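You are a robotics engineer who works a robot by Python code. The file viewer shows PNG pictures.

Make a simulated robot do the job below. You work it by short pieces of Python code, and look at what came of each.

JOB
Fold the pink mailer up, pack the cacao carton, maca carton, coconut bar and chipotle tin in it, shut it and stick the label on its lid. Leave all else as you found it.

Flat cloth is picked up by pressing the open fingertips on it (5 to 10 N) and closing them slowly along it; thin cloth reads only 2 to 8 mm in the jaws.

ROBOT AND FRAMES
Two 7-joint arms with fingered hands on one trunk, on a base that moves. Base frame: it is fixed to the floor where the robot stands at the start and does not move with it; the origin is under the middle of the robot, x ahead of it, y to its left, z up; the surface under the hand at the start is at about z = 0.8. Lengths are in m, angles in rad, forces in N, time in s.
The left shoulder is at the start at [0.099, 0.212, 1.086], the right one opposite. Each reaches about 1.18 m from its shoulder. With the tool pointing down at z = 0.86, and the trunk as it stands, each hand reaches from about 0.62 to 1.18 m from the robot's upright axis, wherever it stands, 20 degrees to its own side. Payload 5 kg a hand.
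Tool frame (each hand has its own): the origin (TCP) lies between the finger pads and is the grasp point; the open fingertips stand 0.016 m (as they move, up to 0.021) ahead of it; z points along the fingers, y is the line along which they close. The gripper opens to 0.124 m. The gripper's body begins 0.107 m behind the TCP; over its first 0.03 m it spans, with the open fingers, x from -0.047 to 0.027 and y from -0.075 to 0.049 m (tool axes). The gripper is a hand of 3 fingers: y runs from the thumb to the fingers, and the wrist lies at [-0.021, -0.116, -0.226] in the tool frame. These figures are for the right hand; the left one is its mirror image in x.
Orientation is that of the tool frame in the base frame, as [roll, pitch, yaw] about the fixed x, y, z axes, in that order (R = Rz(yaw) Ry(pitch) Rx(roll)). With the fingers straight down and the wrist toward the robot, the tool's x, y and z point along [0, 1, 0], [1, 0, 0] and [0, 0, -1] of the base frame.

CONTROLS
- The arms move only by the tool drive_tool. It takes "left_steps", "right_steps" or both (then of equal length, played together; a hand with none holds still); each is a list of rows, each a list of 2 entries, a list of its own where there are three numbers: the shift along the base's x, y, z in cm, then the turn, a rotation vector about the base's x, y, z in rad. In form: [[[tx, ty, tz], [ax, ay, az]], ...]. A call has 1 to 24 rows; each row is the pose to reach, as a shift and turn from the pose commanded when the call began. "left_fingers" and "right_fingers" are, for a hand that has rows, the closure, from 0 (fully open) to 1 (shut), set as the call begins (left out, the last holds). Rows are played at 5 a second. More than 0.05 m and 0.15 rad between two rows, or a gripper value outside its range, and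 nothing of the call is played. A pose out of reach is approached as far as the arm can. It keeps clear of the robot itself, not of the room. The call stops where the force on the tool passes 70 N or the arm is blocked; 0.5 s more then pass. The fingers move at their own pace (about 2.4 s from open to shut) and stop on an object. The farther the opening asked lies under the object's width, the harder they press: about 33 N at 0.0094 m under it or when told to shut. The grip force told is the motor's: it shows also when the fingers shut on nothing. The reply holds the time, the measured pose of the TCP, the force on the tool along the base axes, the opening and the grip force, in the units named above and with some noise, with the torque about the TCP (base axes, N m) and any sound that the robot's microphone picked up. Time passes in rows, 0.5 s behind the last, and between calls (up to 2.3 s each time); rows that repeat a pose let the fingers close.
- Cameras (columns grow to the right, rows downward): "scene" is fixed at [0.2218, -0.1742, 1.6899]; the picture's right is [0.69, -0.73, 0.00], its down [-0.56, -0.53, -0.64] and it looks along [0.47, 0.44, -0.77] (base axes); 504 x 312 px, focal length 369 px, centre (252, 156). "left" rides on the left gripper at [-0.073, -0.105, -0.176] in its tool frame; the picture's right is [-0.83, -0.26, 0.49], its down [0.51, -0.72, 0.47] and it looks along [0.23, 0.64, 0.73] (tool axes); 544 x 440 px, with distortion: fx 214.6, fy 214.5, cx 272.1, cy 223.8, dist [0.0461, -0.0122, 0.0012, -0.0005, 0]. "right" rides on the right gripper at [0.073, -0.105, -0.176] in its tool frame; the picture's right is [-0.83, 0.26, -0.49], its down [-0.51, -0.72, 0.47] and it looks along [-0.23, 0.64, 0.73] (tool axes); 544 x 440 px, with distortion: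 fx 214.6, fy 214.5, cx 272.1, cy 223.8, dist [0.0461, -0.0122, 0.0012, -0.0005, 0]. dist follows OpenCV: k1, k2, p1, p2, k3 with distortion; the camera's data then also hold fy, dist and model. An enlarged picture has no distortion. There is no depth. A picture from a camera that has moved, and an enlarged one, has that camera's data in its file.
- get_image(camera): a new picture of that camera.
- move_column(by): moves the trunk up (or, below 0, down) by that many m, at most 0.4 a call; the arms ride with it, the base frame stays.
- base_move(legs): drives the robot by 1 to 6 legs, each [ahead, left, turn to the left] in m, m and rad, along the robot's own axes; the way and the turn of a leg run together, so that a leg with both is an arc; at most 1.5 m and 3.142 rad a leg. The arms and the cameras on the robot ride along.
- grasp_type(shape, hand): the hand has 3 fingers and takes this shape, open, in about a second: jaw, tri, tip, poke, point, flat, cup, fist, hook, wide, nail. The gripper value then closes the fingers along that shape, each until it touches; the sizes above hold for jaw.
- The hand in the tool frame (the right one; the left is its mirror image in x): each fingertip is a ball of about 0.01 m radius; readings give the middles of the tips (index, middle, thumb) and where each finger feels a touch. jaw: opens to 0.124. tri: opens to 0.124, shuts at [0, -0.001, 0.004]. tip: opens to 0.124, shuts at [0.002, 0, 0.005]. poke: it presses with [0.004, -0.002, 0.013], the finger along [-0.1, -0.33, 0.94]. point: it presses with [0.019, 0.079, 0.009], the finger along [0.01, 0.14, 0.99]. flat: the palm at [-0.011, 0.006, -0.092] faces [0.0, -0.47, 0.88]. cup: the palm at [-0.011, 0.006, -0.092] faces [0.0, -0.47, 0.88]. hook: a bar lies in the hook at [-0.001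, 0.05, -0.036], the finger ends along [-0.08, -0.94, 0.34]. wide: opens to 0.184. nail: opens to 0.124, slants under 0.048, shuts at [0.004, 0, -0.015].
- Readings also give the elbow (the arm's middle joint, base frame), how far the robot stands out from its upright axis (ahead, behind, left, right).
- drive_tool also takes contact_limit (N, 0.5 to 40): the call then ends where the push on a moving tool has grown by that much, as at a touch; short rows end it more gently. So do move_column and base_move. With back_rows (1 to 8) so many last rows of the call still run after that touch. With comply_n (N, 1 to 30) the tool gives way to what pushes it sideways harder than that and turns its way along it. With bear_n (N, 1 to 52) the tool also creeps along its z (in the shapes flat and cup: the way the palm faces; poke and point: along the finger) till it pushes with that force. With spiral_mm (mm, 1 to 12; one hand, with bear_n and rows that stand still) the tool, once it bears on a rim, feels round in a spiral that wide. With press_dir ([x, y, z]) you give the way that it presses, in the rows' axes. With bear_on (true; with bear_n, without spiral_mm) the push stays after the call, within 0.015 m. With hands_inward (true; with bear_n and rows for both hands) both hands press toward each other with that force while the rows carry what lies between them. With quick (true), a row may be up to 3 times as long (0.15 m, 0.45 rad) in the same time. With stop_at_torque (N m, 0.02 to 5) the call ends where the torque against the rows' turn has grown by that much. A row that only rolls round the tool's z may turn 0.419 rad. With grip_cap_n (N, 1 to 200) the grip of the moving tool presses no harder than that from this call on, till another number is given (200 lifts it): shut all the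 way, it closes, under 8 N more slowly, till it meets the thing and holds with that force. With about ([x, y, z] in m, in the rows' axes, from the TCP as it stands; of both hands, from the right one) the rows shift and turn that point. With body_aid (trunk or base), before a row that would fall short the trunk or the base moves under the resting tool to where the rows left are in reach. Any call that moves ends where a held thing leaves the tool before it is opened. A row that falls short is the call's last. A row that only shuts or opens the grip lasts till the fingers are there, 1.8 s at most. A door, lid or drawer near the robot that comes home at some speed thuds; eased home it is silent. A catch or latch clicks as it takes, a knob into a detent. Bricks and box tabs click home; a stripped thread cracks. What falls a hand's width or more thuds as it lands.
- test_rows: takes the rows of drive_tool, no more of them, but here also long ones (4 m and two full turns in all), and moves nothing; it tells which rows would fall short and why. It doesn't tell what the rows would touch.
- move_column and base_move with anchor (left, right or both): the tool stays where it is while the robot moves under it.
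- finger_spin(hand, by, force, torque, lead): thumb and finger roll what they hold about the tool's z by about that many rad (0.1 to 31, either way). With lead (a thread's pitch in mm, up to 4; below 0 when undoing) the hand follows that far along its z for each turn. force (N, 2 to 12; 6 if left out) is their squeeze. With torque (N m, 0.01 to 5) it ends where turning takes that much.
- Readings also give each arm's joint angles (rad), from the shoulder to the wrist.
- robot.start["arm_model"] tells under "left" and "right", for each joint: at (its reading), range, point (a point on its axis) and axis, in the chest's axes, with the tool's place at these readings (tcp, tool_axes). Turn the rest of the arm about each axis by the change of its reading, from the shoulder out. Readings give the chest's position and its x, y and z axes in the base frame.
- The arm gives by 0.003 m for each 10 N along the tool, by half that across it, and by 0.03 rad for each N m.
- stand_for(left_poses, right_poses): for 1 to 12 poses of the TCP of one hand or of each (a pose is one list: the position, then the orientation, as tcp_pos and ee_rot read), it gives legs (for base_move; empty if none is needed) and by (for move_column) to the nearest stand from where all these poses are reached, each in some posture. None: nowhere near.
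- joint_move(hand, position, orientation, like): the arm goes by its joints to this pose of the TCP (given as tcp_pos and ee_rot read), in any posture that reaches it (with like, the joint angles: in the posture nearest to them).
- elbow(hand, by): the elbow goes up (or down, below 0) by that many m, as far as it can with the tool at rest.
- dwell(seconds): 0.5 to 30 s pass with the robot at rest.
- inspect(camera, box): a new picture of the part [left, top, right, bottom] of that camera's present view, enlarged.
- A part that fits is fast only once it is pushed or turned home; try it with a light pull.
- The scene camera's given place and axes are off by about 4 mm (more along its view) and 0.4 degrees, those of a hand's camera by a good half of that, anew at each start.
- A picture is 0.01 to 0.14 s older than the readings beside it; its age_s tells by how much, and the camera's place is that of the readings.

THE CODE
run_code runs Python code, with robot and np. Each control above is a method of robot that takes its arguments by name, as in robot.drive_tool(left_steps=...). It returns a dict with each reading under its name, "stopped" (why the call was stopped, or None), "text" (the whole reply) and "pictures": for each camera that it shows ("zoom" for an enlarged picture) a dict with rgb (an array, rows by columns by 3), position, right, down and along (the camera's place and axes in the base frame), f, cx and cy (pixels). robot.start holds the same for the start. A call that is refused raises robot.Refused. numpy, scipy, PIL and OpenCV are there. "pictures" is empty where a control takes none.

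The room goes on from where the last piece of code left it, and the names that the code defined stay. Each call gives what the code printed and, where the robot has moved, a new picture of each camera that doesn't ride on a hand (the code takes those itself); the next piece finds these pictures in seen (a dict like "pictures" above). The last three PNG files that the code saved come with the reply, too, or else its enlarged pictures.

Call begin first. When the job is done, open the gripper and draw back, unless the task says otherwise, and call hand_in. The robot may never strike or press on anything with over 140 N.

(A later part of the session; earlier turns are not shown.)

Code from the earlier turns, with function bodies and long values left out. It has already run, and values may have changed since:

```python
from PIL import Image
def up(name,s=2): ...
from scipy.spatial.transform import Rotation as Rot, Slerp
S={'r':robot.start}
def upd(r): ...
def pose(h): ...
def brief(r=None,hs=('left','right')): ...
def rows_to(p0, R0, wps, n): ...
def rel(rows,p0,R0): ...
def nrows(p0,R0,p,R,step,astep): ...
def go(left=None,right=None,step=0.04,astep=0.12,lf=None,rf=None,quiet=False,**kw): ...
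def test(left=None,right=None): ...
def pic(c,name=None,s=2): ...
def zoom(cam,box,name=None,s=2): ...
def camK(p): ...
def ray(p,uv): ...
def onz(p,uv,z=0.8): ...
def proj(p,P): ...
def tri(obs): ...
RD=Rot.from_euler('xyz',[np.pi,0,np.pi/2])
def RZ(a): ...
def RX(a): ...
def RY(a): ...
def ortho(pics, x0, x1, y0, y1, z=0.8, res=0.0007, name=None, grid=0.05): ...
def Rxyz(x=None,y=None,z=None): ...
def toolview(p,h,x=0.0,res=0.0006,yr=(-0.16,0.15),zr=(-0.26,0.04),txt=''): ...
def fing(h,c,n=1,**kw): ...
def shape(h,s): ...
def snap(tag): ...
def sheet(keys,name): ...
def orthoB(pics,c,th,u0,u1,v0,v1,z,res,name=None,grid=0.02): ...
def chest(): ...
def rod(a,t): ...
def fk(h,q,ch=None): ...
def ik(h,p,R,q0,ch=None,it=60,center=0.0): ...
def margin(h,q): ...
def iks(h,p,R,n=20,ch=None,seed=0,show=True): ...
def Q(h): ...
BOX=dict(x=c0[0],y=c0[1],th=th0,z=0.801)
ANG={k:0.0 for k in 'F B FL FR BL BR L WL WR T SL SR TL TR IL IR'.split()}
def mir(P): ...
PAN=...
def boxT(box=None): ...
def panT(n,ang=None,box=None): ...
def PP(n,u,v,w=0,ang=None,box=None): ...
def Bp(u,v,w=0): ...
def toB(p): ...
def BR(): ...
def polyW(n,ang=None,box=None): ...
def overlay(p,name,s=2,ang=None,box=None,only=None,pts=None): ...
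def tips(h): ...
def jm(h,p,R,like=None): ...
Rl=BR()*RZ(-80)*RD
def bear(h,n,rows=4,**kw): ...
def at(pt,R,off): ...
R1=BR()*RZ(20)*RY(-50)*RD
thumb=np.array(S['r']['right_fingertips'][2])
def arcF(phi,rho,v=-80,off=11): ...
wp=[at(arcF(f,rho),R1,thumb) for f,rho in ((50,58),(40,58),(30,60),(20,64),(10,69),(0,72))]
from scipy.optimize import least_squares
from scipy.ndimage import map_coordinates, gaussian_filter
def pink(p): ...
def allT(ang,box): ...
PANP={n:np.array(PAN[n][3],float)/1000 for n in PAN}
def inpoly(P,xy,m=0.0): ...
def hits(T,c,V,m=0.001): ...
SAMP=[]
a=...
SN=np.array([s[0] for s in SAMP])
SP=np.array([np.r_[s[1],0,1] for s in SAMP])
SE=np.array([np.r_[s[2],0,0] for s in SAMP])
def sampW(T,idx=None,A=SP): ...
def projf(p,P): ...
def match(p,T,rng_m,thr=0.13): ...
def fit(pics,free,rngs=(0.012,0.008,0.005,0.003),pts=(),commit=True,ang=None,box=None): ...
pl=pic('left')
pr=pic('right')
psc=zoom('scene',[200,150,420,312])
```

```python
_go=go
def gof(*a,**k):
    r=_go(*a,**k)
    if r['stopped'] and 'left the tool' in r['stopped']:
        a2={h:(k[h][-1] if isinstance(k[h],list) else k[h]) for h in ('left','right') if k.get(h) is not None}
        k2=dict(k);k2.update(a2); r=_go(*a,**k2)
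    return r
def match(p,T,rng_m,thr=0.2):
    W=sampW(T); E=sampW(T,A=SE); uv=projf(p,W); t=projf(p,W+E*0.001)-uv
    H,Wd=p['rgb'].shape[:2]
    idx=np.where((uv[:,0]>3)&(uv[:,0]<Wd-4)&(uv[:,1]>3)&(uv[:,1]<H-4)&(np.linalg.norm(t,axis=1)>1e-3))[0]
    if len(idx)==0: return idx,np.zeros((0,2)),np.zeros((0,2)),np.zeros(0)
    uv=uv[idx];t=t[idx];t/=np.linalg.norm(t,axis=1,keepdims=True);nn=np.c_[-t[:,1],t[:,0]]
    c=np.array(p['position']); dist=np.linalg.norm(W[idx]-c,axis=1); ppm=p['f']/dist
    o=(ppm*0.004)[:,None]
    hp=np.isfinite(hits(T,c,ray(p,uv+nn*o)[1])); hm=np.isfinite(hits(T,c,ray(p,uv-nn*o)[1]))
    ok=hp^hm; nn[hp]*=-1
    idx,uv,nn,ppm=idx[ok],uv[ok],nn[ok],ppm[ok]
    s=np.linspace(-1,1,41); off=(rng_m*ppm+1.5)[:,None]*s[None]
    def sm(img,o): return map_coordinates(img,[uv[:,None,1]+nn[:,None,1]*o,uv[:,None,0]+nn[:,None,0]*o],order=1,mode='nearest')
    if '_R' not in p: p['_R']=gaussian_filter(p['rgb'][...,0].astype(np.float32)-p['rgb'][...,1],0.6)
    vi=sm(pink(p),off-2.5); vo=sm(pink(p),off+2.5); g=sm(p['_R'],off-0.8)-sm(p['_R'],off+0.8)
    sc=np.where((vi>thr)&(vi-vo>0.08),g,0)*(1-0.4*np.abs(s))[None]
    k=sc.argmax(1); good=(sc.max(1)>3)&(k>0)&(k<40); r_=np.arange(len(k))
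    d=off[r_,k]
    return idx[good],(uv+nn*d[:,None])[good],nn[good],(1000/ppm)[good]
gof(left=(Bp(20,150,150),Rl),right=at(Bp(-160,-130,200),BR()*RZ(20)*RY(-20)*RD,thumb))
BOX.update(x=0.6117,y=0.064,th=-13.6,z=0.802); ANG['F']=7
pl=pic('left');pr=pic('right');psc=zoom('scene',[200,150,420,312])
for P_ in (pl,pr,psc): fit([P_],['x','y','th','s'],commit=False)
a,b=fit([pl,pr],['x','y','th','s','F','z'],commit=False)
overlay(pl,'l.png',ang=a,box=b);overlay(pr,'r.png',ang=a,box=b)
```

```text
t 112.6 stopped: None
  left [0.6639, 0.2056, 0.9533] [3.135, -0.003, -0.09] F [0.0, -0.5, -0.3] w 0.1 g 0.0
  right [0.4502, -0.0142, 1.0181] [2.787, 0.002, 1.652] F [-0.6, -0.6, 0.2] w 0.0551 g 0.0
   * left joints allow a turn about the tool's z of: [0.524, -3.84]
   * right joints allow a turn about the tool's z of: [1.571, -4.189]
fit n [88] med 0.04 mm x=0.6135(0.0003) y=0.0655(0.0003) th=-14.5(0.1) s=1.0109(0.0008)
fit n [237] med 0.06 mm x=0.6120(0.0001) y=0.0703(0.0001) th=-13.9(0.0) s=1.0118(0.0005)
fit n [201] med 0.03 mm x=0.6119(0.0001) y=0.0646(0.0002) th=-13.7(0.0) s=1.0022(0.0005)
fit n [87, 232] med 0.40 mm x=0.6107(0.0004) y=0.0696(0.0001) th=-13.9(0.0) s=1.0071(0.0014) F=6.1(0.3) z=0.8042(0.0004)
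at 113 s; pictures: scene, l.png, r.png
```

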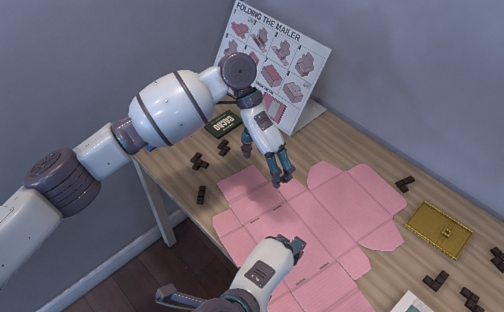

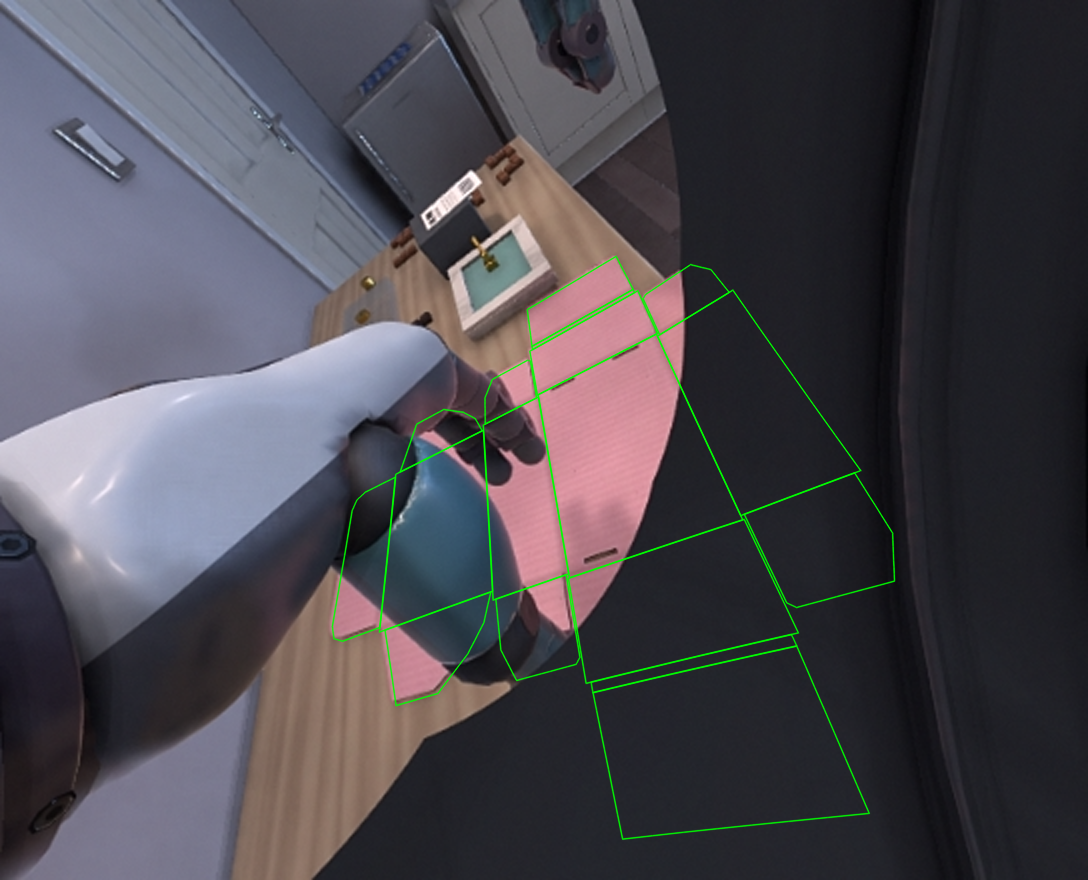

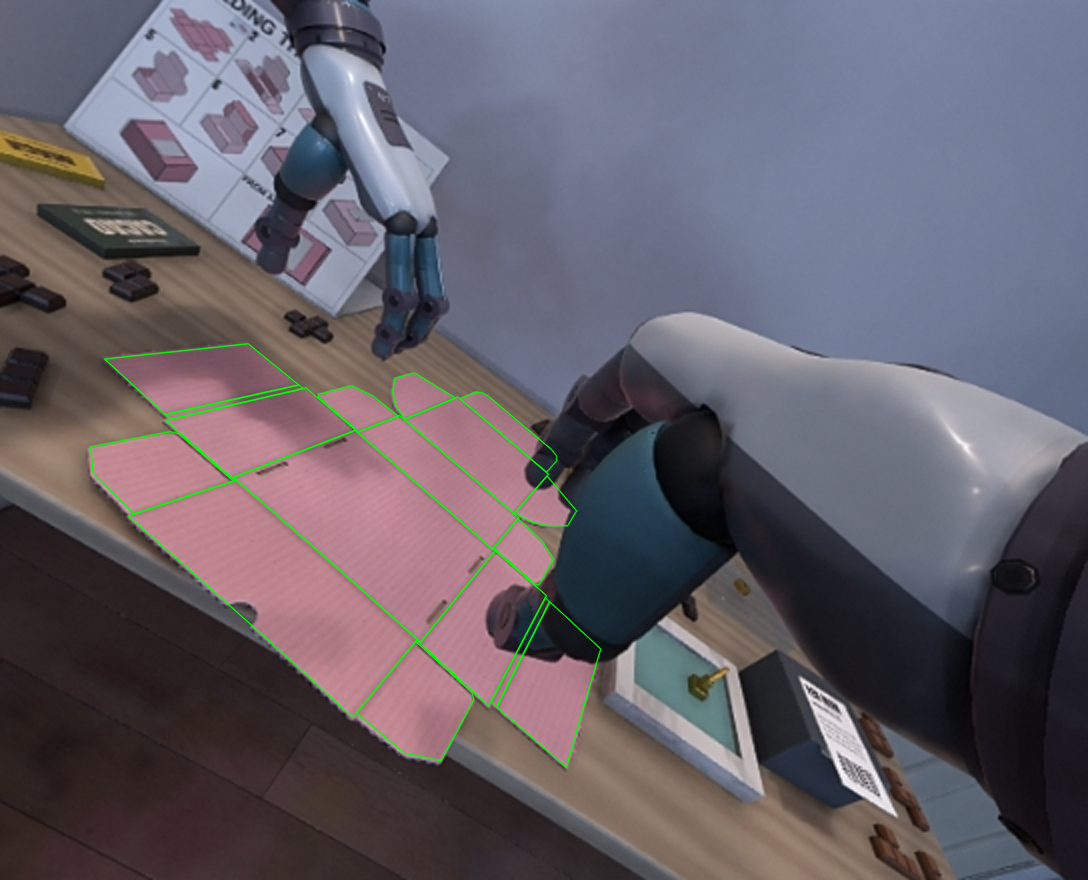

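```python
cal=[('left',pl),('right',pr),('scene',psc)]
for L,Rr_ in (((Bp(-20,170,170),BR()*RZ(-50)*RD),(Bp(-20,-170,170),BR()*RZ(45)*RD)),
              ((Bp(-80,130,130),BR()*RZ(-10)*RD),(Bp(20,-230,120),BR()*RZ(15)*RD)),
              ((Bp(-40,300,200),BR()*RZ(-20)*RD),(Bp(-100,-100,130),BR()*RZ(20)*RD))):
    r=go(left=L,right=Rr_,lf=0.5,rf=0.5)
    cal+= [('left',pic('left')),('right',pic('right'))]
cal+=[('scene',zoom('scene',[200,150,420,312]))]
CAL={c:np.zeros(6) for c in ('left','right','scene')}
def corr(p,d):
    q=dict(p); M=np.array([p['right'],p['down'],p['along']])
    q['position']=np.array(p['position'])+d[:3]@M
    M2=Rot.from_rotvec(d[3:]).as_matrix().T@M
    q['right'],q['down'],q['along']=M2; return q
for _,p in cal: pink(p)
def unpack(x):
    b=dict(BOX,x=0.612+x[0]/1000,y=0.068+x[1]/1000,th=-13.9+x[2],s=1.01+x[3]/100,z=0.802); a=dict(ANG,F=6+x[4])
    C={c:np.r_[x[5+6*i:8+6*i]*k*0.004*np.array([1,1,2 if c=='scene' else 1]),x[8+6*i:11+6*i]*k*np.radians(0.4)] for i,(c,k) in enumerate((('left',0.55),('right',0.55),('scene',1)))}
    return a,b,C
x=np.zeros(23)
for rg in (0.008,0.005,0.003):
    a,b,C=unpack(x);T=allT(a,b); ms=[match(corr(p,C[c]),T,rg) for c,p in cal]
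    def res(x):
        a,b,C=unpack(x);W=sampW(allT(a,b)); out=[x[5:]*3]
        for (c,p),(I,U,N,Wt) in zip(cal,ms):
            r_=np.sum((projf(corr(p,C[c]),W[I])-U)*N,1)*Wt; out.append(r_/np.sqrt(1+(r_/(rg*300))**2))
        return np.concatenate(out)
    sol=least_squares(res,x); x=sol.x
    print([len(m[0]) for m in ms],np.median(np.abs(sol.fun[18:])))
a,b,C=unpack(x); print(b,a['F']); print(x[5:].reshape(3,6))
Image.fromarray(np.vstack([np.hstack([overlay(corr(p,C[c]),None,s=1,ang=a,box=b) for c,p in cal[3+i:9:2]]) for i in (0,1)])).save('c.png')
```

```text
t 114.6 stopped: None
  left [0.632, 0.2337, 0.97] [-3.139, -0.001, 0.454] F [0.3, 0.7, -0.2] w 0.0617 g 0.1
  right [0.5522, -0.097, 0.9714] [-3.138, -0.003, 2.118] F [-0.6, -0.5, -0.5] w 0.0608 g 0.0
   * left joints allow a turn about the tool's z of: [1.222, -3.491]
   * right joints allow a turn about the tool's z of: [2.967, -2.967]
t 116.2 stopped: None
  left [0.5648, 0.2089, 0.9324] [3.14, -0.003, 1.163] F [-1.0, -0.3, -0.4] w 0.0617 g 0.0
  right [0.5777, -0.1644, 0.9225] [3.142, -0.006, 1.594] F [0.2, 0.0, -0.5] w 0.0608 g 0.0
   * left joints allow a turn about the tool's z of: [3.142, -2.967]
   * right joints allow a turn about the tool's z of: [2.443, -3.316]
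t 117.9 stopped: None
  left [0.6427, 0.3643, 1.0017] [-3.138, 0.005, 0.978] F [-0.6, -0.4, -0.7] w 0.0617 g 0.1
  right [0.4904, -0.0068, 0.9311] [-3.14, 0.006, 1.686] F [-0.4, 0.5, -0.3] w 0.0608 g 0.1
   * left joints allow a turn about the tool's z of: [1.396, -2.967]
   * right joints allow a turn about the tool's z of: [2.094, -3.84]
[89, 238, 198, 161, 193, 184, 196, 202, 188, 207] 0.5966226846155225
[86, 238, 202, 159, 193, 187, 195, 200, 189, 207] 0.2540584554518613
[86, 238, 199, 159, 185, 185, 194, 199, 189, 207] 0.10689876521746958
{'x': np.float64(0.6110333187114289), 'y': np.float64(0.06755395209286157), 'th': np.float64(-14.11103722566807), 'z': 0.802, 's': np.float64(1.0071157915958566)} 6.921910812900582
[[ 0.9706  0.2124  0.1332 -0.3329  0.3028 -0.6593]
 [ 0.6591  0.8039  0.6121 -0.2486  0.5256  0.3802]
 [-0.7285  0.2173 -0.5021  0.4239  0.1871  0.6484]]
at 118 s; pictures: scene, c.png
```

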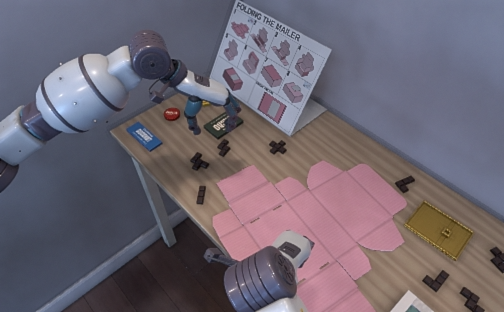

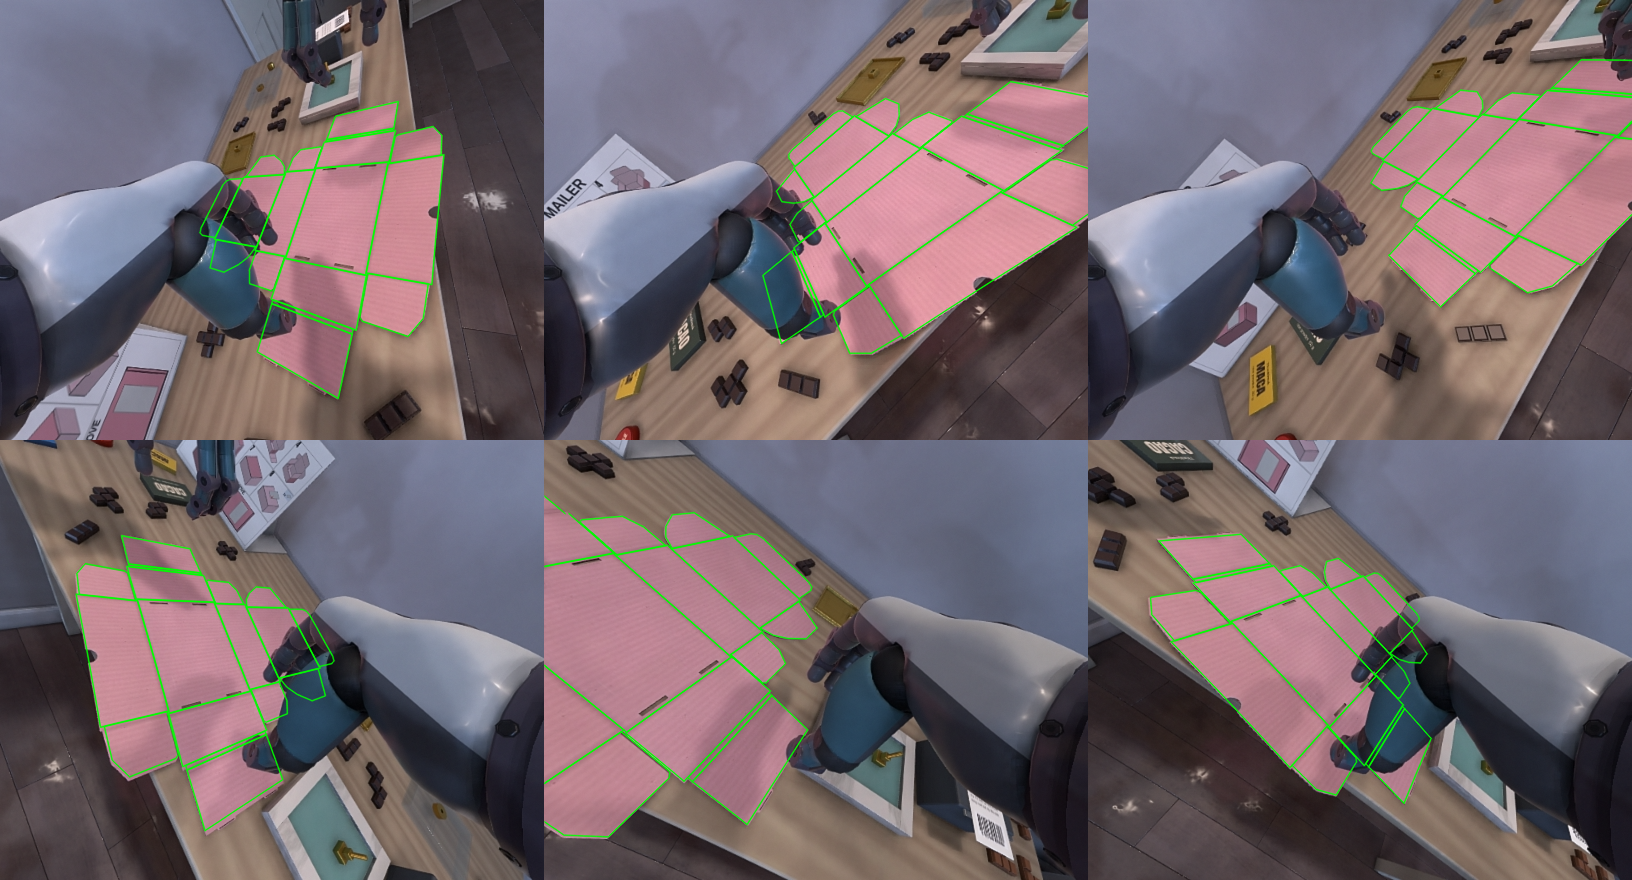

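```python
CAL=C; BOX.update(b); BOX['s']=1.005; ANG.update(a)
def boxT(box=None):
    b=box or BOX; T=np.eye(4); R=RZ(b['th'])*RY(b.get('pitch',0))*RX(b.get('roll',0)); T[:3,:3]=R.as_matrix()*b.get('s',1); T[:3,3]=[b['x'],b['y'],b['z']]; return T
def allT(ang,box):
    T={}
    for n,(par,hp,od,poly) in PAN.items():
        if par is None: T[n]=boxT(box); continue
        ax=np.array([od[1],-od[0],0.]); R=rod(ax,np.radians(ang[n])); h=np.array([hp[0],hp[1],0])/1000
        M=np.eye(4);M[:3,:3]=R;M[:3,3]=h-R@h; T[n]=T[par]@M
    return T
_pic,_zoom=pic,zoom
def pic(c,name=None,s=2): return corr(_pic(c,name,s),CAL[c])
def zoom(c,box,name=None,s=2): return corr(_zoom(c,box,name,s),CAL[c])
# hand models, right hand, tool frame, mm: chains index(MCP,PIP,DIP,tip), middle, thumb(CMC,MCP,IP,tip)
def _c(i,m,t): return np.array([[(9,38,-98)]+i,[(-16,42,-97)]+m,[(0,-35,-120)]+t],float)/1000
MC=[(-14,33,-33),(-13,5,-33),(-12.5,-4,-55)]
HM={'jaw':{0:_c([(9,55,-44),(9,65,-13),(9,70.5,4.5)],[(-16,73,-46),(-16,73,-14),(-16,72,4.5)],[(0,-54,-63),(0,-67,-22),(0,-72,2)]),
           0.5:_c([(9,53,-43),(8,47,-12),(8,40.6,5)],[(-15,64,-42),(-15,49,-12),(-15,40,5)],[(0,-54,-63),(0,-51,-21),(0,-42,3.5)]),
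           1:_c([(8,26,-41),(8,14,-12),(8,8,5)],[(-15,38,-35),(-15,19,-9),(-15,8,4.5)],[(0,-37,-58),(0,-21,-20),(0,-10,3.5)])},
    'tip':{0:_c([(4,58,-45),(1,68,-15),(0,72.8,2)],MC,[(0,-56,-64),(1,-69,-23),(1.5,-73,2)]),
           0.5:_c([(5,53,-43),(3,47,-12),(2,40.6,5)],MC,[(0,-54,-63),(0,-51,-21),(0,-42,3.5)]),
           1:_c([(7,23,-42),(6,12,-11),(5,7,4.5)],MC,[(0,-39,-58),(0,-24,-20),(0,-11,2.5)])},
    'nail':{0:_c([(4,58,-45),(1,68,-15),(1,71,3)],MC,[(0,-56,-64),(1,-69,-23),(1,-71.5,2)]),
           0.5:_c([(5,61,-46),(3,55,-15),(1.5,40.6,-3.4)],MC,[(0,-56,-64),(1,-58,-23),(1.5,-42,-4.3)]),
           0.7:_c([(6,64,-46),(5,46,-18),(4,27,-15)],MC,[(0,-55,-64),(2,-55,-23),(3,-29,-18)]),
           1:_c([(7,48,-42),(6,27,-18),(6,8,-14)],MC,[(0,-48,-64),(2,-35,-23),(3.5,-9,-16)])},
    'wide':{0:_c([(9,88,-66),(9,100,-38),(9,102,-19)],[(-16,97,-70),(-16,103,-38),(-16,102,-18)],[(3,-60,-66),(6,-83,-30),(8,-102,-14)]),
           0.5:_c([(9,57,-44),(8,56,-12),(8,55,5)],[(-15,68,-45),(-15,61,-12),(-15,55,5)],[(0,-55,-63),(0,-61,-21),(0,-56,3.8)])},
    'flat':{0:_c([(12,80,-62),(14,104,-40),(15,116,-27)],[(-15,90,-60),(-15,115,-36),(-15,128,-22)],[(35,10,-88),(48,45,-68),(54,68,-58)])},
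    'hook':{0:_c([(10,76,-55),(11,61,-27),(12,43,-18)],[(-15,82,-50),(-15,65,-21),(-15,47,-11)],[(35,5,-85),(52,38,-64),(62,60,-51)])},
    'point':{0:_c([(13,56,-44),(16,67,-14),(17.5,75,3)],[(-14,25,-36),(-13,-4,-42),(-13,-9,-65)],[(12,-18,-68),(20,20,-42),(24,40,-32)])},
    'poke':{0:_c([(8,18,-42),(7,4,-14),(6,-4.5,2)],MC,[(8,-50,-62),(16,-18,-33),(23,6,-45)])}}
def chains(sh,c):
    m=HM[sh]; ks=sorted(m); 
    if len(ks)==1: return m[ks[0]]
    c=min(max(c,ks[0]),ks[-1]); i=min(np.searchsorted(ks,c,side='right')-1,len(ks)-2); f=(c-ks[i])/(ks[i+1]-ks[i])
    return m[ks[i]]*(1-f)+m[ks[i+1]]*f
def tipoff(h,sh,c,k):
    t=chains(sh,c)[k,3].copy(); t[0]*=1 if h=='right' else -1; return t
def spheres(h,sh,c):
    ch=chains(sh,c); P=[];Rr=[];N=[]
    def cap(a,b,r0,r1,n,k=None):
        a=np.array(a);b=np.array(b); k=k or max(2,int(np.linalg.norm(b-a)/0.006)+1)
        for f in np.linspace(0,1,k): P.append(a+(b-a)*f); Rr.append(r0+(r1-r0)*f); N.append(n)
    for k,n in enumerate('imt'):
        rs=(0.017,0.0135,0.0105,0.01) if n=='t' else (0.012,0.0105,0.0105,0.01)
        for j in range(3): cap(ch[k,j],ch[k,j+1],rs[j],rs[j+1],n+str(j))
        N[-1]=n+'T'
    for x in (0.01,-0.02): cap((x,0.035,-0.1),(x,-0.06,-0.145),0.015,0.02,'palm')
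    cap((-0.015,-0.065,-0.155),(-0.021,-0.085,-0.183),0.032,0.035,'wr')
    cap((-0.021,-0.116,-0.226),(-0.021,-0.116,-0.226),0.058,0.058,'wr')
    cap((0.073,-0.105,-0.176),(0.073,-0.112,-0.186),0.022,0.022,'cam')
    P=np.array(P); P[:,0]*=1 if h=='right' else -1
    return P,np.array(Rr),np.array(N)
def pdist(T,n,P):
    Ti=np.linalg.inv(T[n]); L=P@Ti[:3,:3].T+Ti[:3,3]; A=PANP[n];Bq=np.roll(A,-1,0);E=Bq-A
    t=np.clip(((L[:,None,:2]-A[None])*E[None]).sum(2)/(E*E).sum(1)[None],0,1)
    d=np.linalg.norm(L[:,None,:2]-(A[None]+t[...,None]*E[None]),axis=2).min(1)
    d[inpoly(A,L[:,:2])]=0
    return np.hypot(d,L[:,2])-0.0008
def hs(h,pz,sh='jaw',c=0.5):
    P,Rr,N=spheres(h,sh,c); return pz[1].apply(P)+pz[0],Rr,N
def clear(h,pz,sh='jaw',c=0.5,ang=None,other=None,lim=0.006,box=None):
    P,Rr,N=hs(h,pz,sh,c); T=allT(ang or ANG,box or BOX); out=[]
    for n in PAN:
        d=pdist(T,n,P)-Rr; i=d.argmin()
        if d[i]<lim: out.append('%s:%s %.0f'%(n,N[i],d[i]*1000))
    on=(P[:,0]>0.492+0.061*P[:,1]-0.02-Rr); d=np.where(on,P[:,2]-0.8-Rr,1); i=d.argmin()
    if d[i]<lim: out.append('table:%s %.0f'%(N[i],d[i]*1000))
    if other is not None:
        P2,R2,N2=other; d=np.linalg.norm(P[:,None]-P2[None],axis=2)-Rr[:,None]-R2[None]; i,j=np.unravel_index(d.argmin(),d.shape)
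        out.append('hands %s-%s %.0f'%(N[i],N2[j],d[i,j]*1000))
    return ' | '.join(out)
PL=(Bp(-5,25,17),BR()*RZ(-80)*RD); OL=hs('left',PL,'jaw',0.4)
R1=BR()*RZ(12)*RY(-50)*RD; thumb=tipoff('right','jaw',0.55,2)
for f,rho in ((30,60),(60,56),(90,55),(105,55),(120,55),(130,55)):
    a=dict(ANG,F=f); print(f,clear('right',at(arcF(f,rho,-75),R1,thumb),'jaw',0.55,a,OL),'  L:',clear('left',PL,'jaw',0.4,a))
```

```text
30 F:tT 0 | hands iT-i0 63   L: floor:iT 1 | table:iT 4
60 F:tT 0 | hands iT-i0 46   L: floor:iT 1 | table:iT 4
90 F:tT 0 | hands iT-palm 28   L: floor:iT 1 | table:iT 4
105 F:tT 0 | hands iT-i0 22   L: floor:iT 1 | table:iT 4
120 F:tT 0 | hands iT-i0 19   L: floor:iT 1 | F:t1 5 | table:iT 4
130 F:tT 0 | hands iT-i0 19   L: floor:iT 1 | F:t1 -6 | table:iT 4
at 118 s; pictures: none, as the robot has not moved
```

```python
def press(h,p,R,n,c=None,up=0.012):
    k={('lf' if h=='left' else 'rf'):c} if c is not None else {}
    gof(**{h:(np.array(p)+[0,0,up],R)},quiet=True,**k)
    r=go(**{h:(np.array(p)-[0,0,0.006],R)},step=0.003,contact_limit=2.5,quiet=True)
    return bear(h,n)
go(right=at(Bp(-190,-75,80),R1,thumb),left=(Bp(0,25,90),PL[1]),rf=0.55,lf=0.4,quiet=True)
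press('left',Bp(0,25,17),PL[1],14)
go(right=at(Bp(-180,-75,-8),R1,thumb),quiet=True)
go(right=at(Bp(-143,-75,-8),R1,thumb),step=0.008,contact_limit=3,quiet=True)
def foldF(seq,v=-75):
    for f,rho in seq:
        r=go(right=at(arcF(f,rho,v),R1,thumb),step=0.006,quiet=True); r=upd(robot.dwell(seconds=0.5))
        print(f,r.get('right_mean force'),r.get('right_touch'),r.get('left_mean force'))
        if np.linalg.norm(r['right_mean force'])>12: break
foldF(((10,69),(20,64),(30,60),(45,57),(60,56),(75,55),(90,55)))
pl=pic('left'); ANG['F']=90; fit([pl,pic('right')],['x','y','th','F']);overlay(pl,'l.png')
foldF(((80,55),(70,55),(60,55),(50,57),(35,60)))
pl=pic('left');pr=pic('right'); overlay(pl,'l2.png',ang=dict(ANG,F=60));overlay(pr,'r.png',ang=dict(ANG,F=60))
```

```text
t 124.0 stopped: None
  left [0.6164, 0.0907, 0.8179] [3.138, -0.007, -0.074] F [0.1, 0.4, 12.5] w 0.0751 g 0.1
   * left_mean force: [0.67, -0.36, 10.52]
   * left_still pressing with: 14
   * left_touch: [[-0.0143, 0.0495, 0.0158], [0.0097, 0.0467, 0.0161], [-0.0049, -0.0546, 0.0161]]
   * right_mean force: [0.06, -0.05, 0.38]
   * left joints allow a turn about the tool's z of: [1.047, -4.014]
10 [-0.2, 0.26, -1.08] [None, None, [-0.001, -0.0333, -0.0065]] [-1.08, 0.05, 13.77]
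20 [-2.18, 0.88, -1.68] [None, None, [-0.0004, -0.0332, -0.007]] [-0.41, -0.59, 13.37]
30 [-3.22, -0.46, -2.84] [None, None, [-0.0009, -0.0317, -0.0028]] [1.53, -0.66, 15.61]
45 [-4.24, -0.94, -2.92] [None, None, [-0.0011, -0.0307, 0.0042]] [2.07, -0.48, 13.07]
60 [-2.49, -0.47, -3.75] [None, None, [-0.0009, -0.0313, 0.0054]] [0.58, -2.48, 15.21]
75 [-3.32, -0.88, -2.83] [None, None, [-0.001, -0.032, 0.0071]] [0.31, -0.36, 14.13]
90 [-3.56, -0.55, -2.53] [None, None, [-0.0011, -0.0336, 0.0092]] [0.73, -0.74, 14.13]
fit n [225, 109] med 0.26 mm x=0.6177(0.0001) y=0.0655(0.0002) th=-13.1(0.0) F=82.4(0.1)
80 [-2.42, 1.46, -0.08] [None, None, [-0.0006, -0.0311, 0.0089]] [0.74, -1.23, 13.82]
70 [-1.76, 1.16, 0.71] [None, None, [-0.002, -0.0326, 0.0092]] [0.55, -0.42, 14.32]
60 [-0.65, -0.32, -0.77] [None, None, [-0.0013, -0.0299, 0.0073]] [0.48, -0.73, 14.27]
50 [-0.28, -0.21, -0.09] None [0.97, -0.5, 14.39]
35 [0.25, 0.24, 0.0] None [0.38, -0.67, 14.25]
at 145 s; pictures: scene, l.png, l2.png, r.png
```

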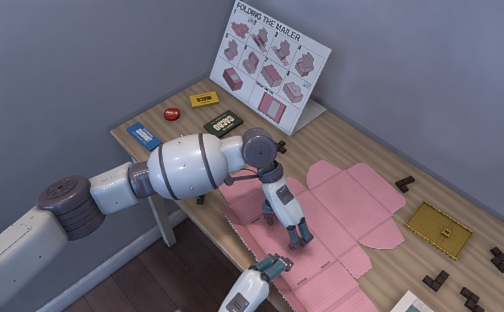

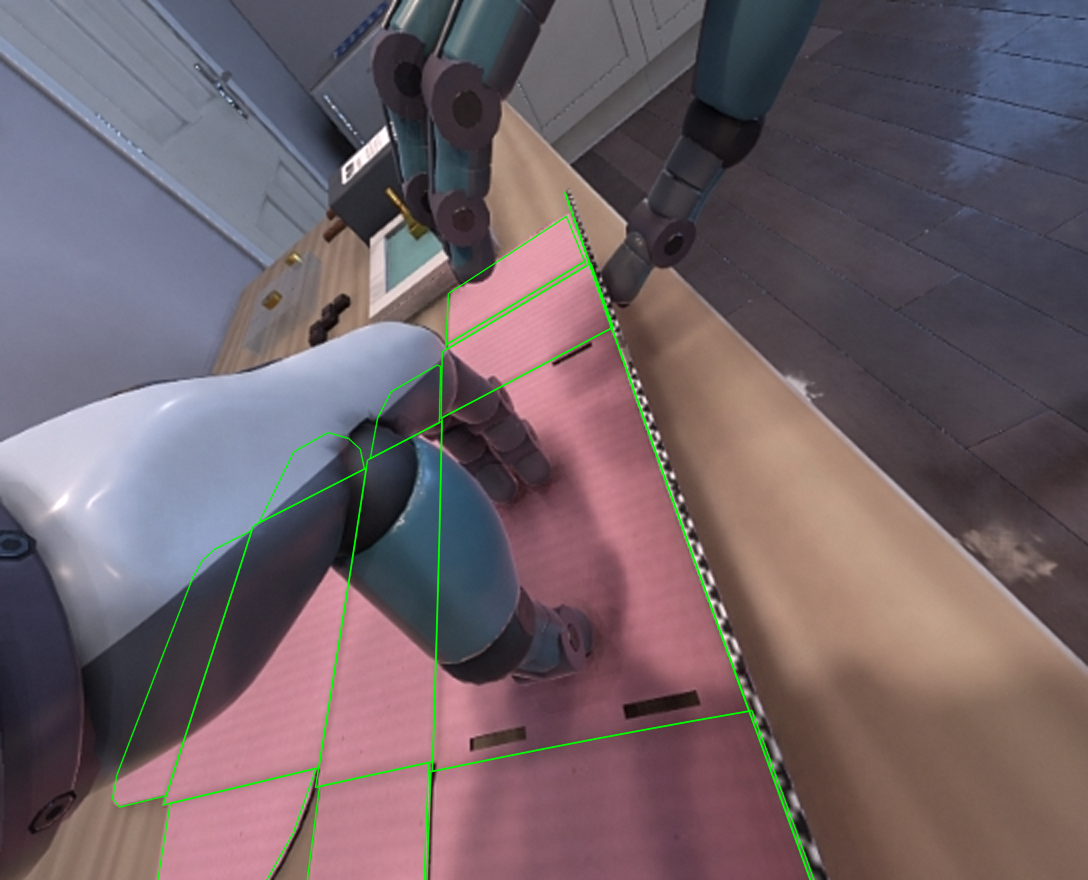

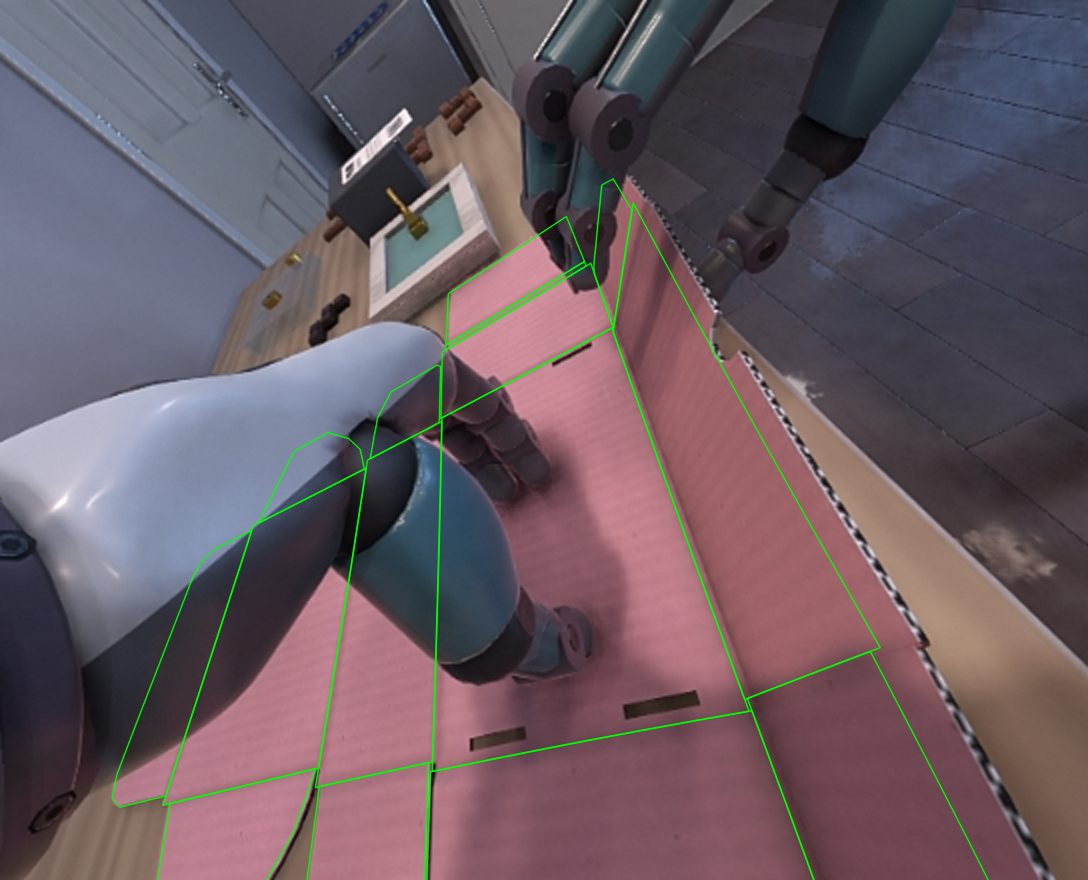

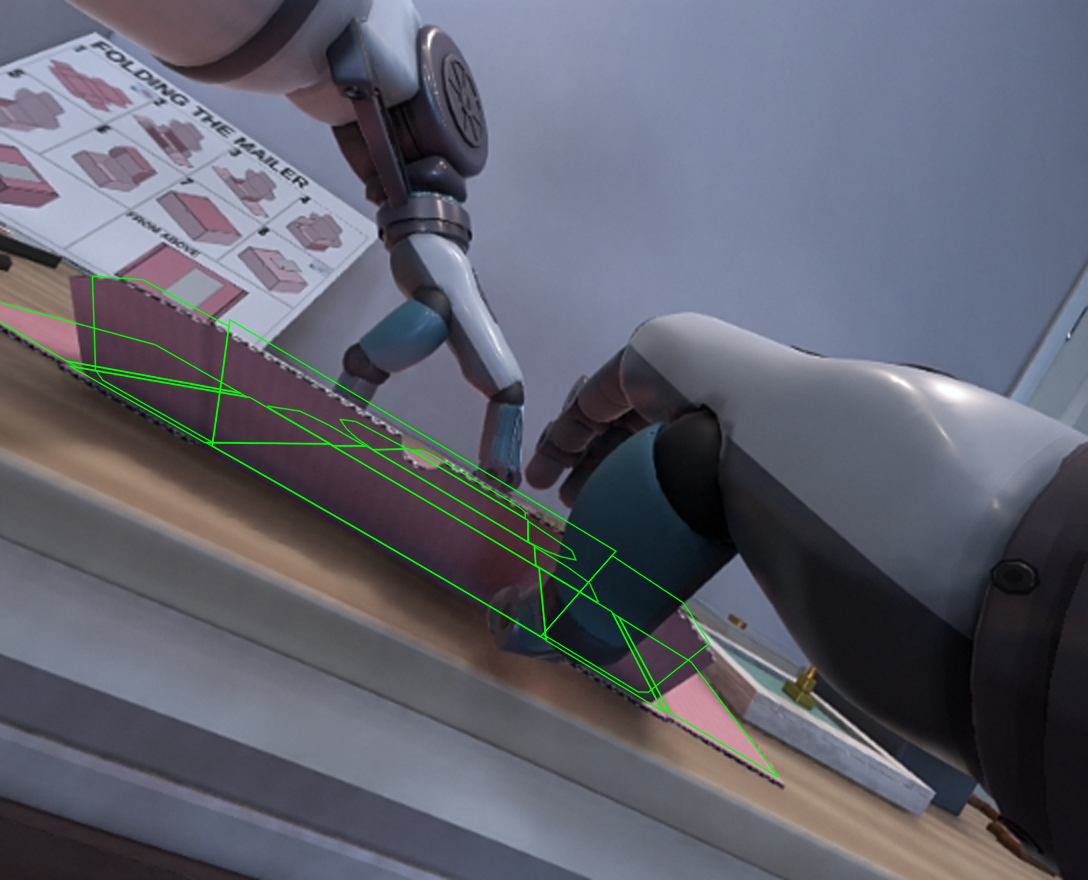

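```python
ANG['F']=52; fit([pl,pr],['x','y','th','F','FL','FR'])
p,R=pose('left'); gof(left=(p+[0,0,0.015],R),quiet=True)
press('left',Bp(22,25,17),PL[1],14)
OL=hs('left',pose('left'),'jaw',0.4)
for f,rho in ((120,55),(135,55)):
    a=dict(ANG,F=f); print(f,clear('right',at(arcF(f,rho,-75),R1,thumb),'jaw',0.55,a,OL),'  L:',clear('left',pose('left'),'jaw',0.4,a))
foldF(((55,55),(75,55),(90,55),(105,55),(120,55),(132,55)))
pl=pic('left'); ANG['F']=125; fit([pl,pic('right')],['x','y','th','F']);overlay(pl,'l.png')
foldF(((115,55),(100,55),(85,55),(70,55)))
pl=pic('left');pr=pic('right'); ANG['F']=88;fit([pl,pr],['x','y','th','F']); overlay(pl,'l2.png');overlay(pr,'r.png')
```

```text
fit n [63, 129] med 0.78 mm x=0.6158(0.0003) y=0.0659(0.0004) th=-13.1(0.1) F=53.4(0.2) FL=-1.2(0.4) FR=-1.5(0.5)
t 151.1 stopped: None
  left [0.6415, 0.0848, 0.819] [3.14, -0.004, -0.071] F [1.4, 0.4, 15.1] w 0.0758 g 0.1
   * left_mean force: [1.14, 0.3, 11.89]
   * left_still pressing with: 14
   * left_touch: [[-0.0139, 0.0497, 0.0168], [0.0118, 0.0452, 0.0166], [-0.0046, -0.0544, 0.0161]]
   * right_mean force: [-0.07, -0.04, 0.27]
   * left joints allow a turn about the tool's z of: [0.698, -3.84]
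120 F:tT 0 | hands iT-i0 26   L: floor:iT 1 | table:iT 4
135 F:tT 0 | hands iT-i0 19   L: floor:iT 1 | table:iT 4
55 [-0.54, -0.16, -0.13] [None, None, [-0.0019, -0.0285, 0.0076]] [1.61, -0.25, 14.56]
75 [-1.29, -0.16, -1.57] [None, None, [-0.0007, -0.031, 0.0091]] [0.4, 0.97, 14.79]
90 [-3.19, 0.44, -2.12] [None, None, [-0.0027, -0.0312, 0.0103]] [0.85, -0.12, 14.72]
105 [-3.65, 0.71, -0.44] [None, None, [-0.0066, -0.0406, 0.0147]] [1.98, 0.13, 14.92]
120 [-3.58, 1.58, 0.4] [None, None, [-0.0083, -0.0415, 0.015]] [2.08, -0.2, 14.15]
132 [-5.2, 1.35, 2.52] [None, None, [-0.0093, -0.042, 0.0152]] [1.92, 0.06, 13.64]
fit n [134, 165] med 0.41 mm x=0.6141(0.0001) y=0.0658(0.0003) th=-12.8(0.1) F=135.9(0.3)
115 [-1.28, 0.89, 1.9] [None, None, [-0.0074, -0.0423, 0.0156]] [1.59, 0.64, 13.78]
100 [-0.85, 0.1, 0.25] [None, None, [-0.0023, -0.0331, 0.0125]] [1.35, -0.31, 14.21]
85 [-0.04, -0.15, 0.0] None [0.27, 0.36, 13.99]
70 [-0.44, -0.25, 0.03] None [0.19, 0.43, 13.82]
fit n [199, 83] med 0.66 mm x=0.6186(0.0001) y=0.0639(0.0003) th=-12.8(0.1) F=89.7(0.2)
at 167 s; pictures: scene, l.png, l2.png, r.png
```

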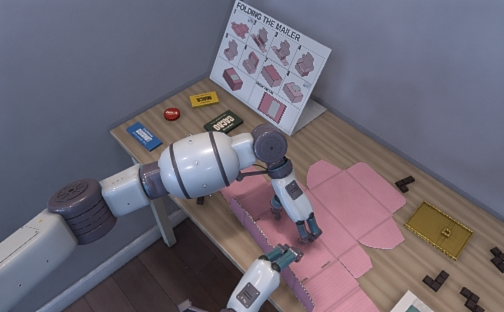

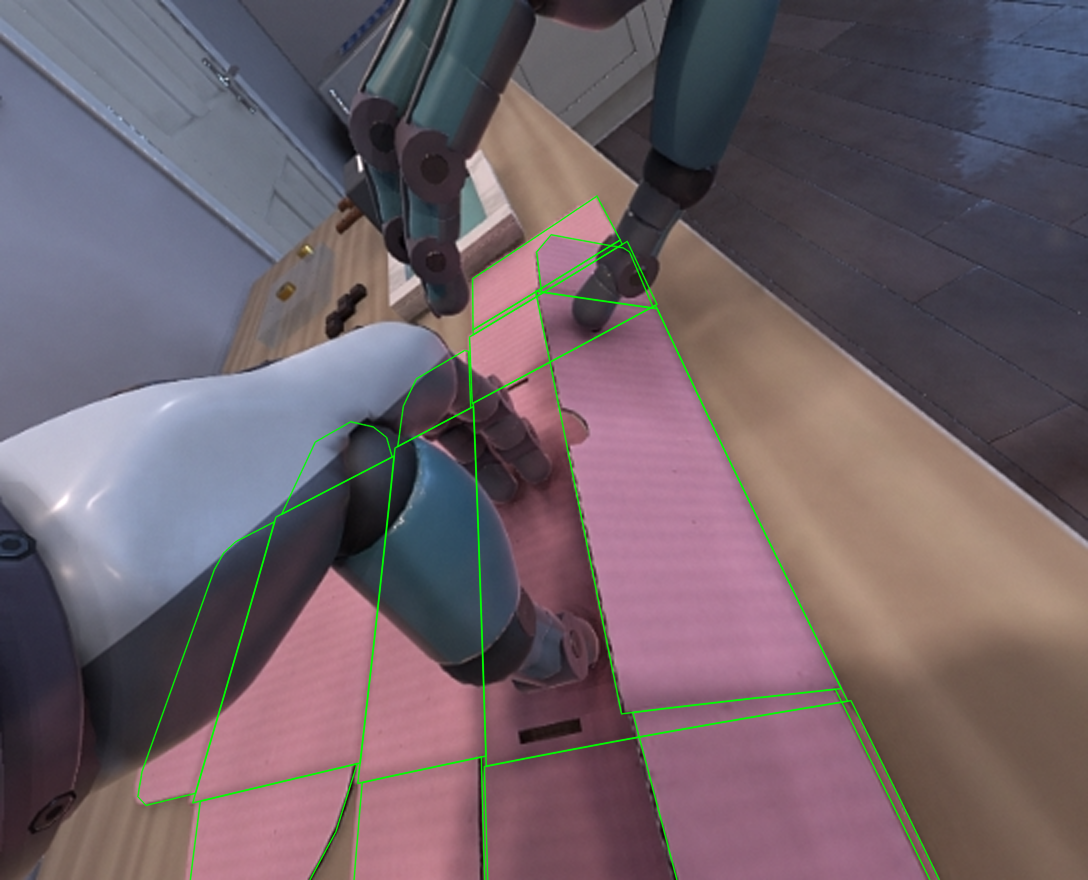

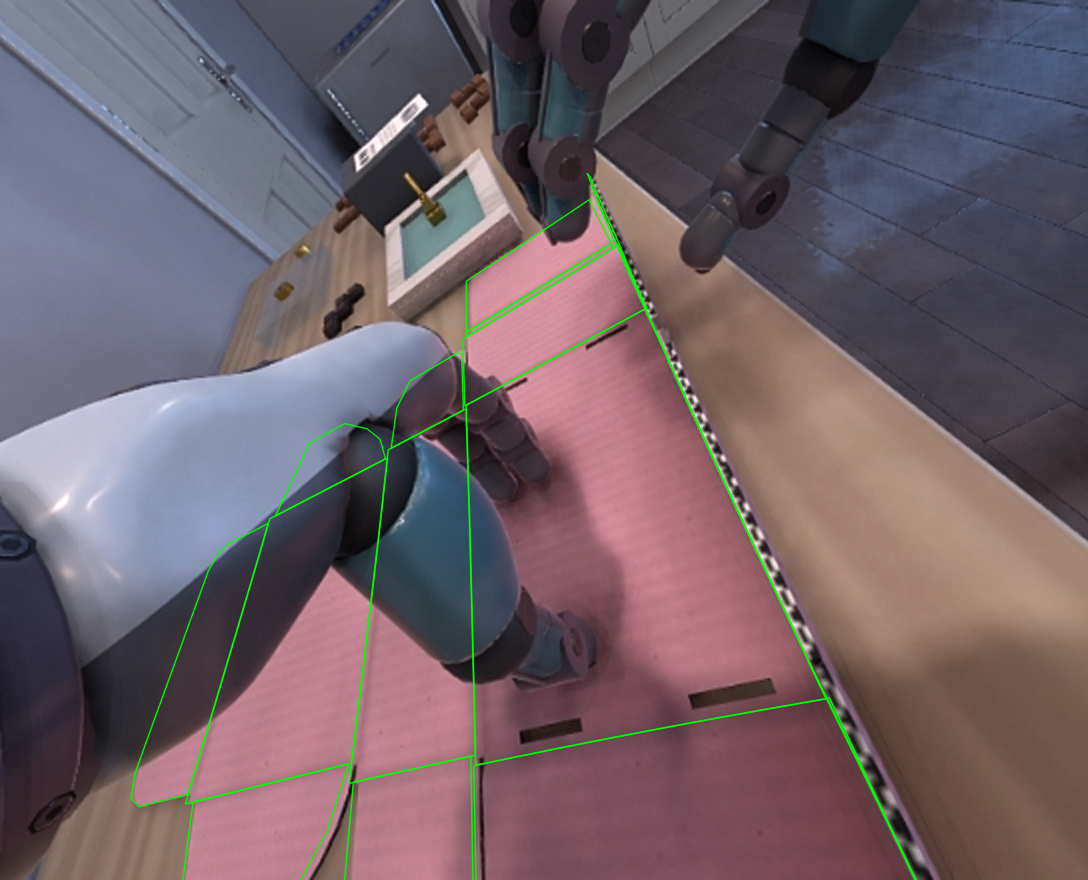

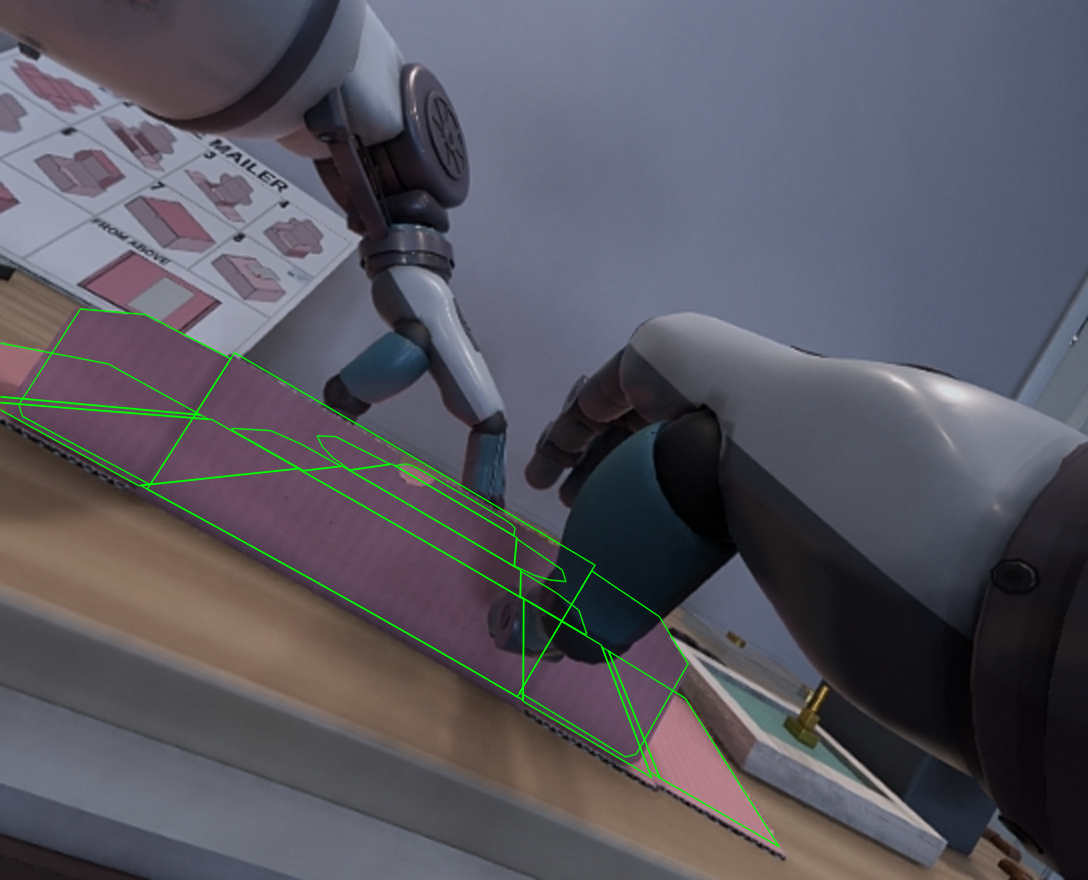

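```python
pl=pic('left');pr=pic('right');psc=zoom('scene',[200,150,420,312])
fit([pl,pr,psc],['x','y','th','F','FL','FR'])
B0=dict(BOX)
def tilted(beta,b0=None):
    b0=b0 or B0; b=dict(b0,pitch=beta); h0=(boxT(b0)@[0.0715,0,0,1])[:3]; h1=(boxT(b)@[0.0715,0,0,1])[:3]
    b['x']+=h0[0]-h1[0]; b['y']+=h0[1]-h1[1]; b['z']+=h0[2]-h1[2]; return b
def pinchF(beta,pitch,v=-40,rho=62):
    b=tilted(beta); R=RZ(B0['th'])*RY(-pitch)*RD
    return at(PP('F',-71.5-rho,v,-1.5,box=b),R,np.array([0,0,0.004]))
Rl=BR()*RY(-15)*RZ(-80)*RD
PL=(Bp(125,45,17),Rl); OL=hs('left',PL,'jaw',0.4)
print(iks('left',*PL,n=6))
q=Q('right')
for beta,pitch in ((0,15),(20,0),(40,-15),(55,-25),(70,-35)):
    pz=pinchF(beta,pitch); a=dict(ANG,B=beta); q,e=ik('right',*pz,q,center=0.1)
    print(beta,clear('right',pz,'jaw',1,a,OL,box=tilted(beta)),'  L:',clear('left',PL,'jaw',0.4,a,box=tilted(beta)),np.round(q,2),'%.4f'%e)
```

```text
fit n [80, 104, 213] med 0.22 mm x=0.6137(0.0001) y=0.0650(0.0002) th=-12.7(0.0) F=94.2(0.8) FL=-2.4(0.5) FR=-2.8(1.0)
[ 1.92  0.17 -0.77  0.69 -1.73  1.37  1.75] m0.57 elbow [0.29 0.32 0.97] wrist [0.72 0.21 1.04]
[ 1.85 -0.19  0.38  0.69  0.28 -1.67 -1.66] m0.21 elbow [0.28 0.18 0.95] wrist [0.72 0.21 1.04]
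[ 2.33 -0.34  2.14  0.69 -1.32 -1.4  -2.11] m0.06 elbow [0.29 0.13 1.12] wrist [0.72 0.21 1.04]
[array([ 1.9163,  0.1725, -0.7682,  0.6884, -1.732 ,  1.3659,  1.7489]), array([ 1.8468, -0.1902,  0.3843,  0.6874,  0.2801, -1.6664, -1.6574]), array([ 2.3279, -0.341 ,  2.1401,  0.6866, -1.3191, -1.3998, -2.1142])]
0 F:i2 -5 | hands m0-palm 127   L: B:tT 1 | table:tT 4 [ 1.95  0.51 -1.33  1.94  0.48 -1.71  1.45] 0.0000
20 F:i2 -6 | hands m0-palm 95   L: B:tT 1 | table:tT 4 [ 2.14  0.49 -1.37  1.72  0.9  -1.64  1.36] 0.0000
40 F:i2 -7 | hands i1-palm 66   L: B:tT 1 | FL:cam 3 | table:tT 4 [ 2.26  0.42 -1.42  1.39  1.23 -1.6   1.16] 0.0000
55 F:i2 -9 | hands i2-palm 45   L: F:palm -8 | B:tT 1 | FL:palm -5 | table:tT 4 [ 2.3   0.31 -1.45  1.06  1.41 -1.63  0.96] 0.0000
70 F:i2 -10 | hands iT-palm 30   L: F:palm -19 | B:tT 1 | FL:wr -20 | table:tT 4 [ 2.31  0.09 -1.44  0.52  1.49 -1.71  0.65] 0.0000
at 167 s; pictures: 199_zoom.png
```

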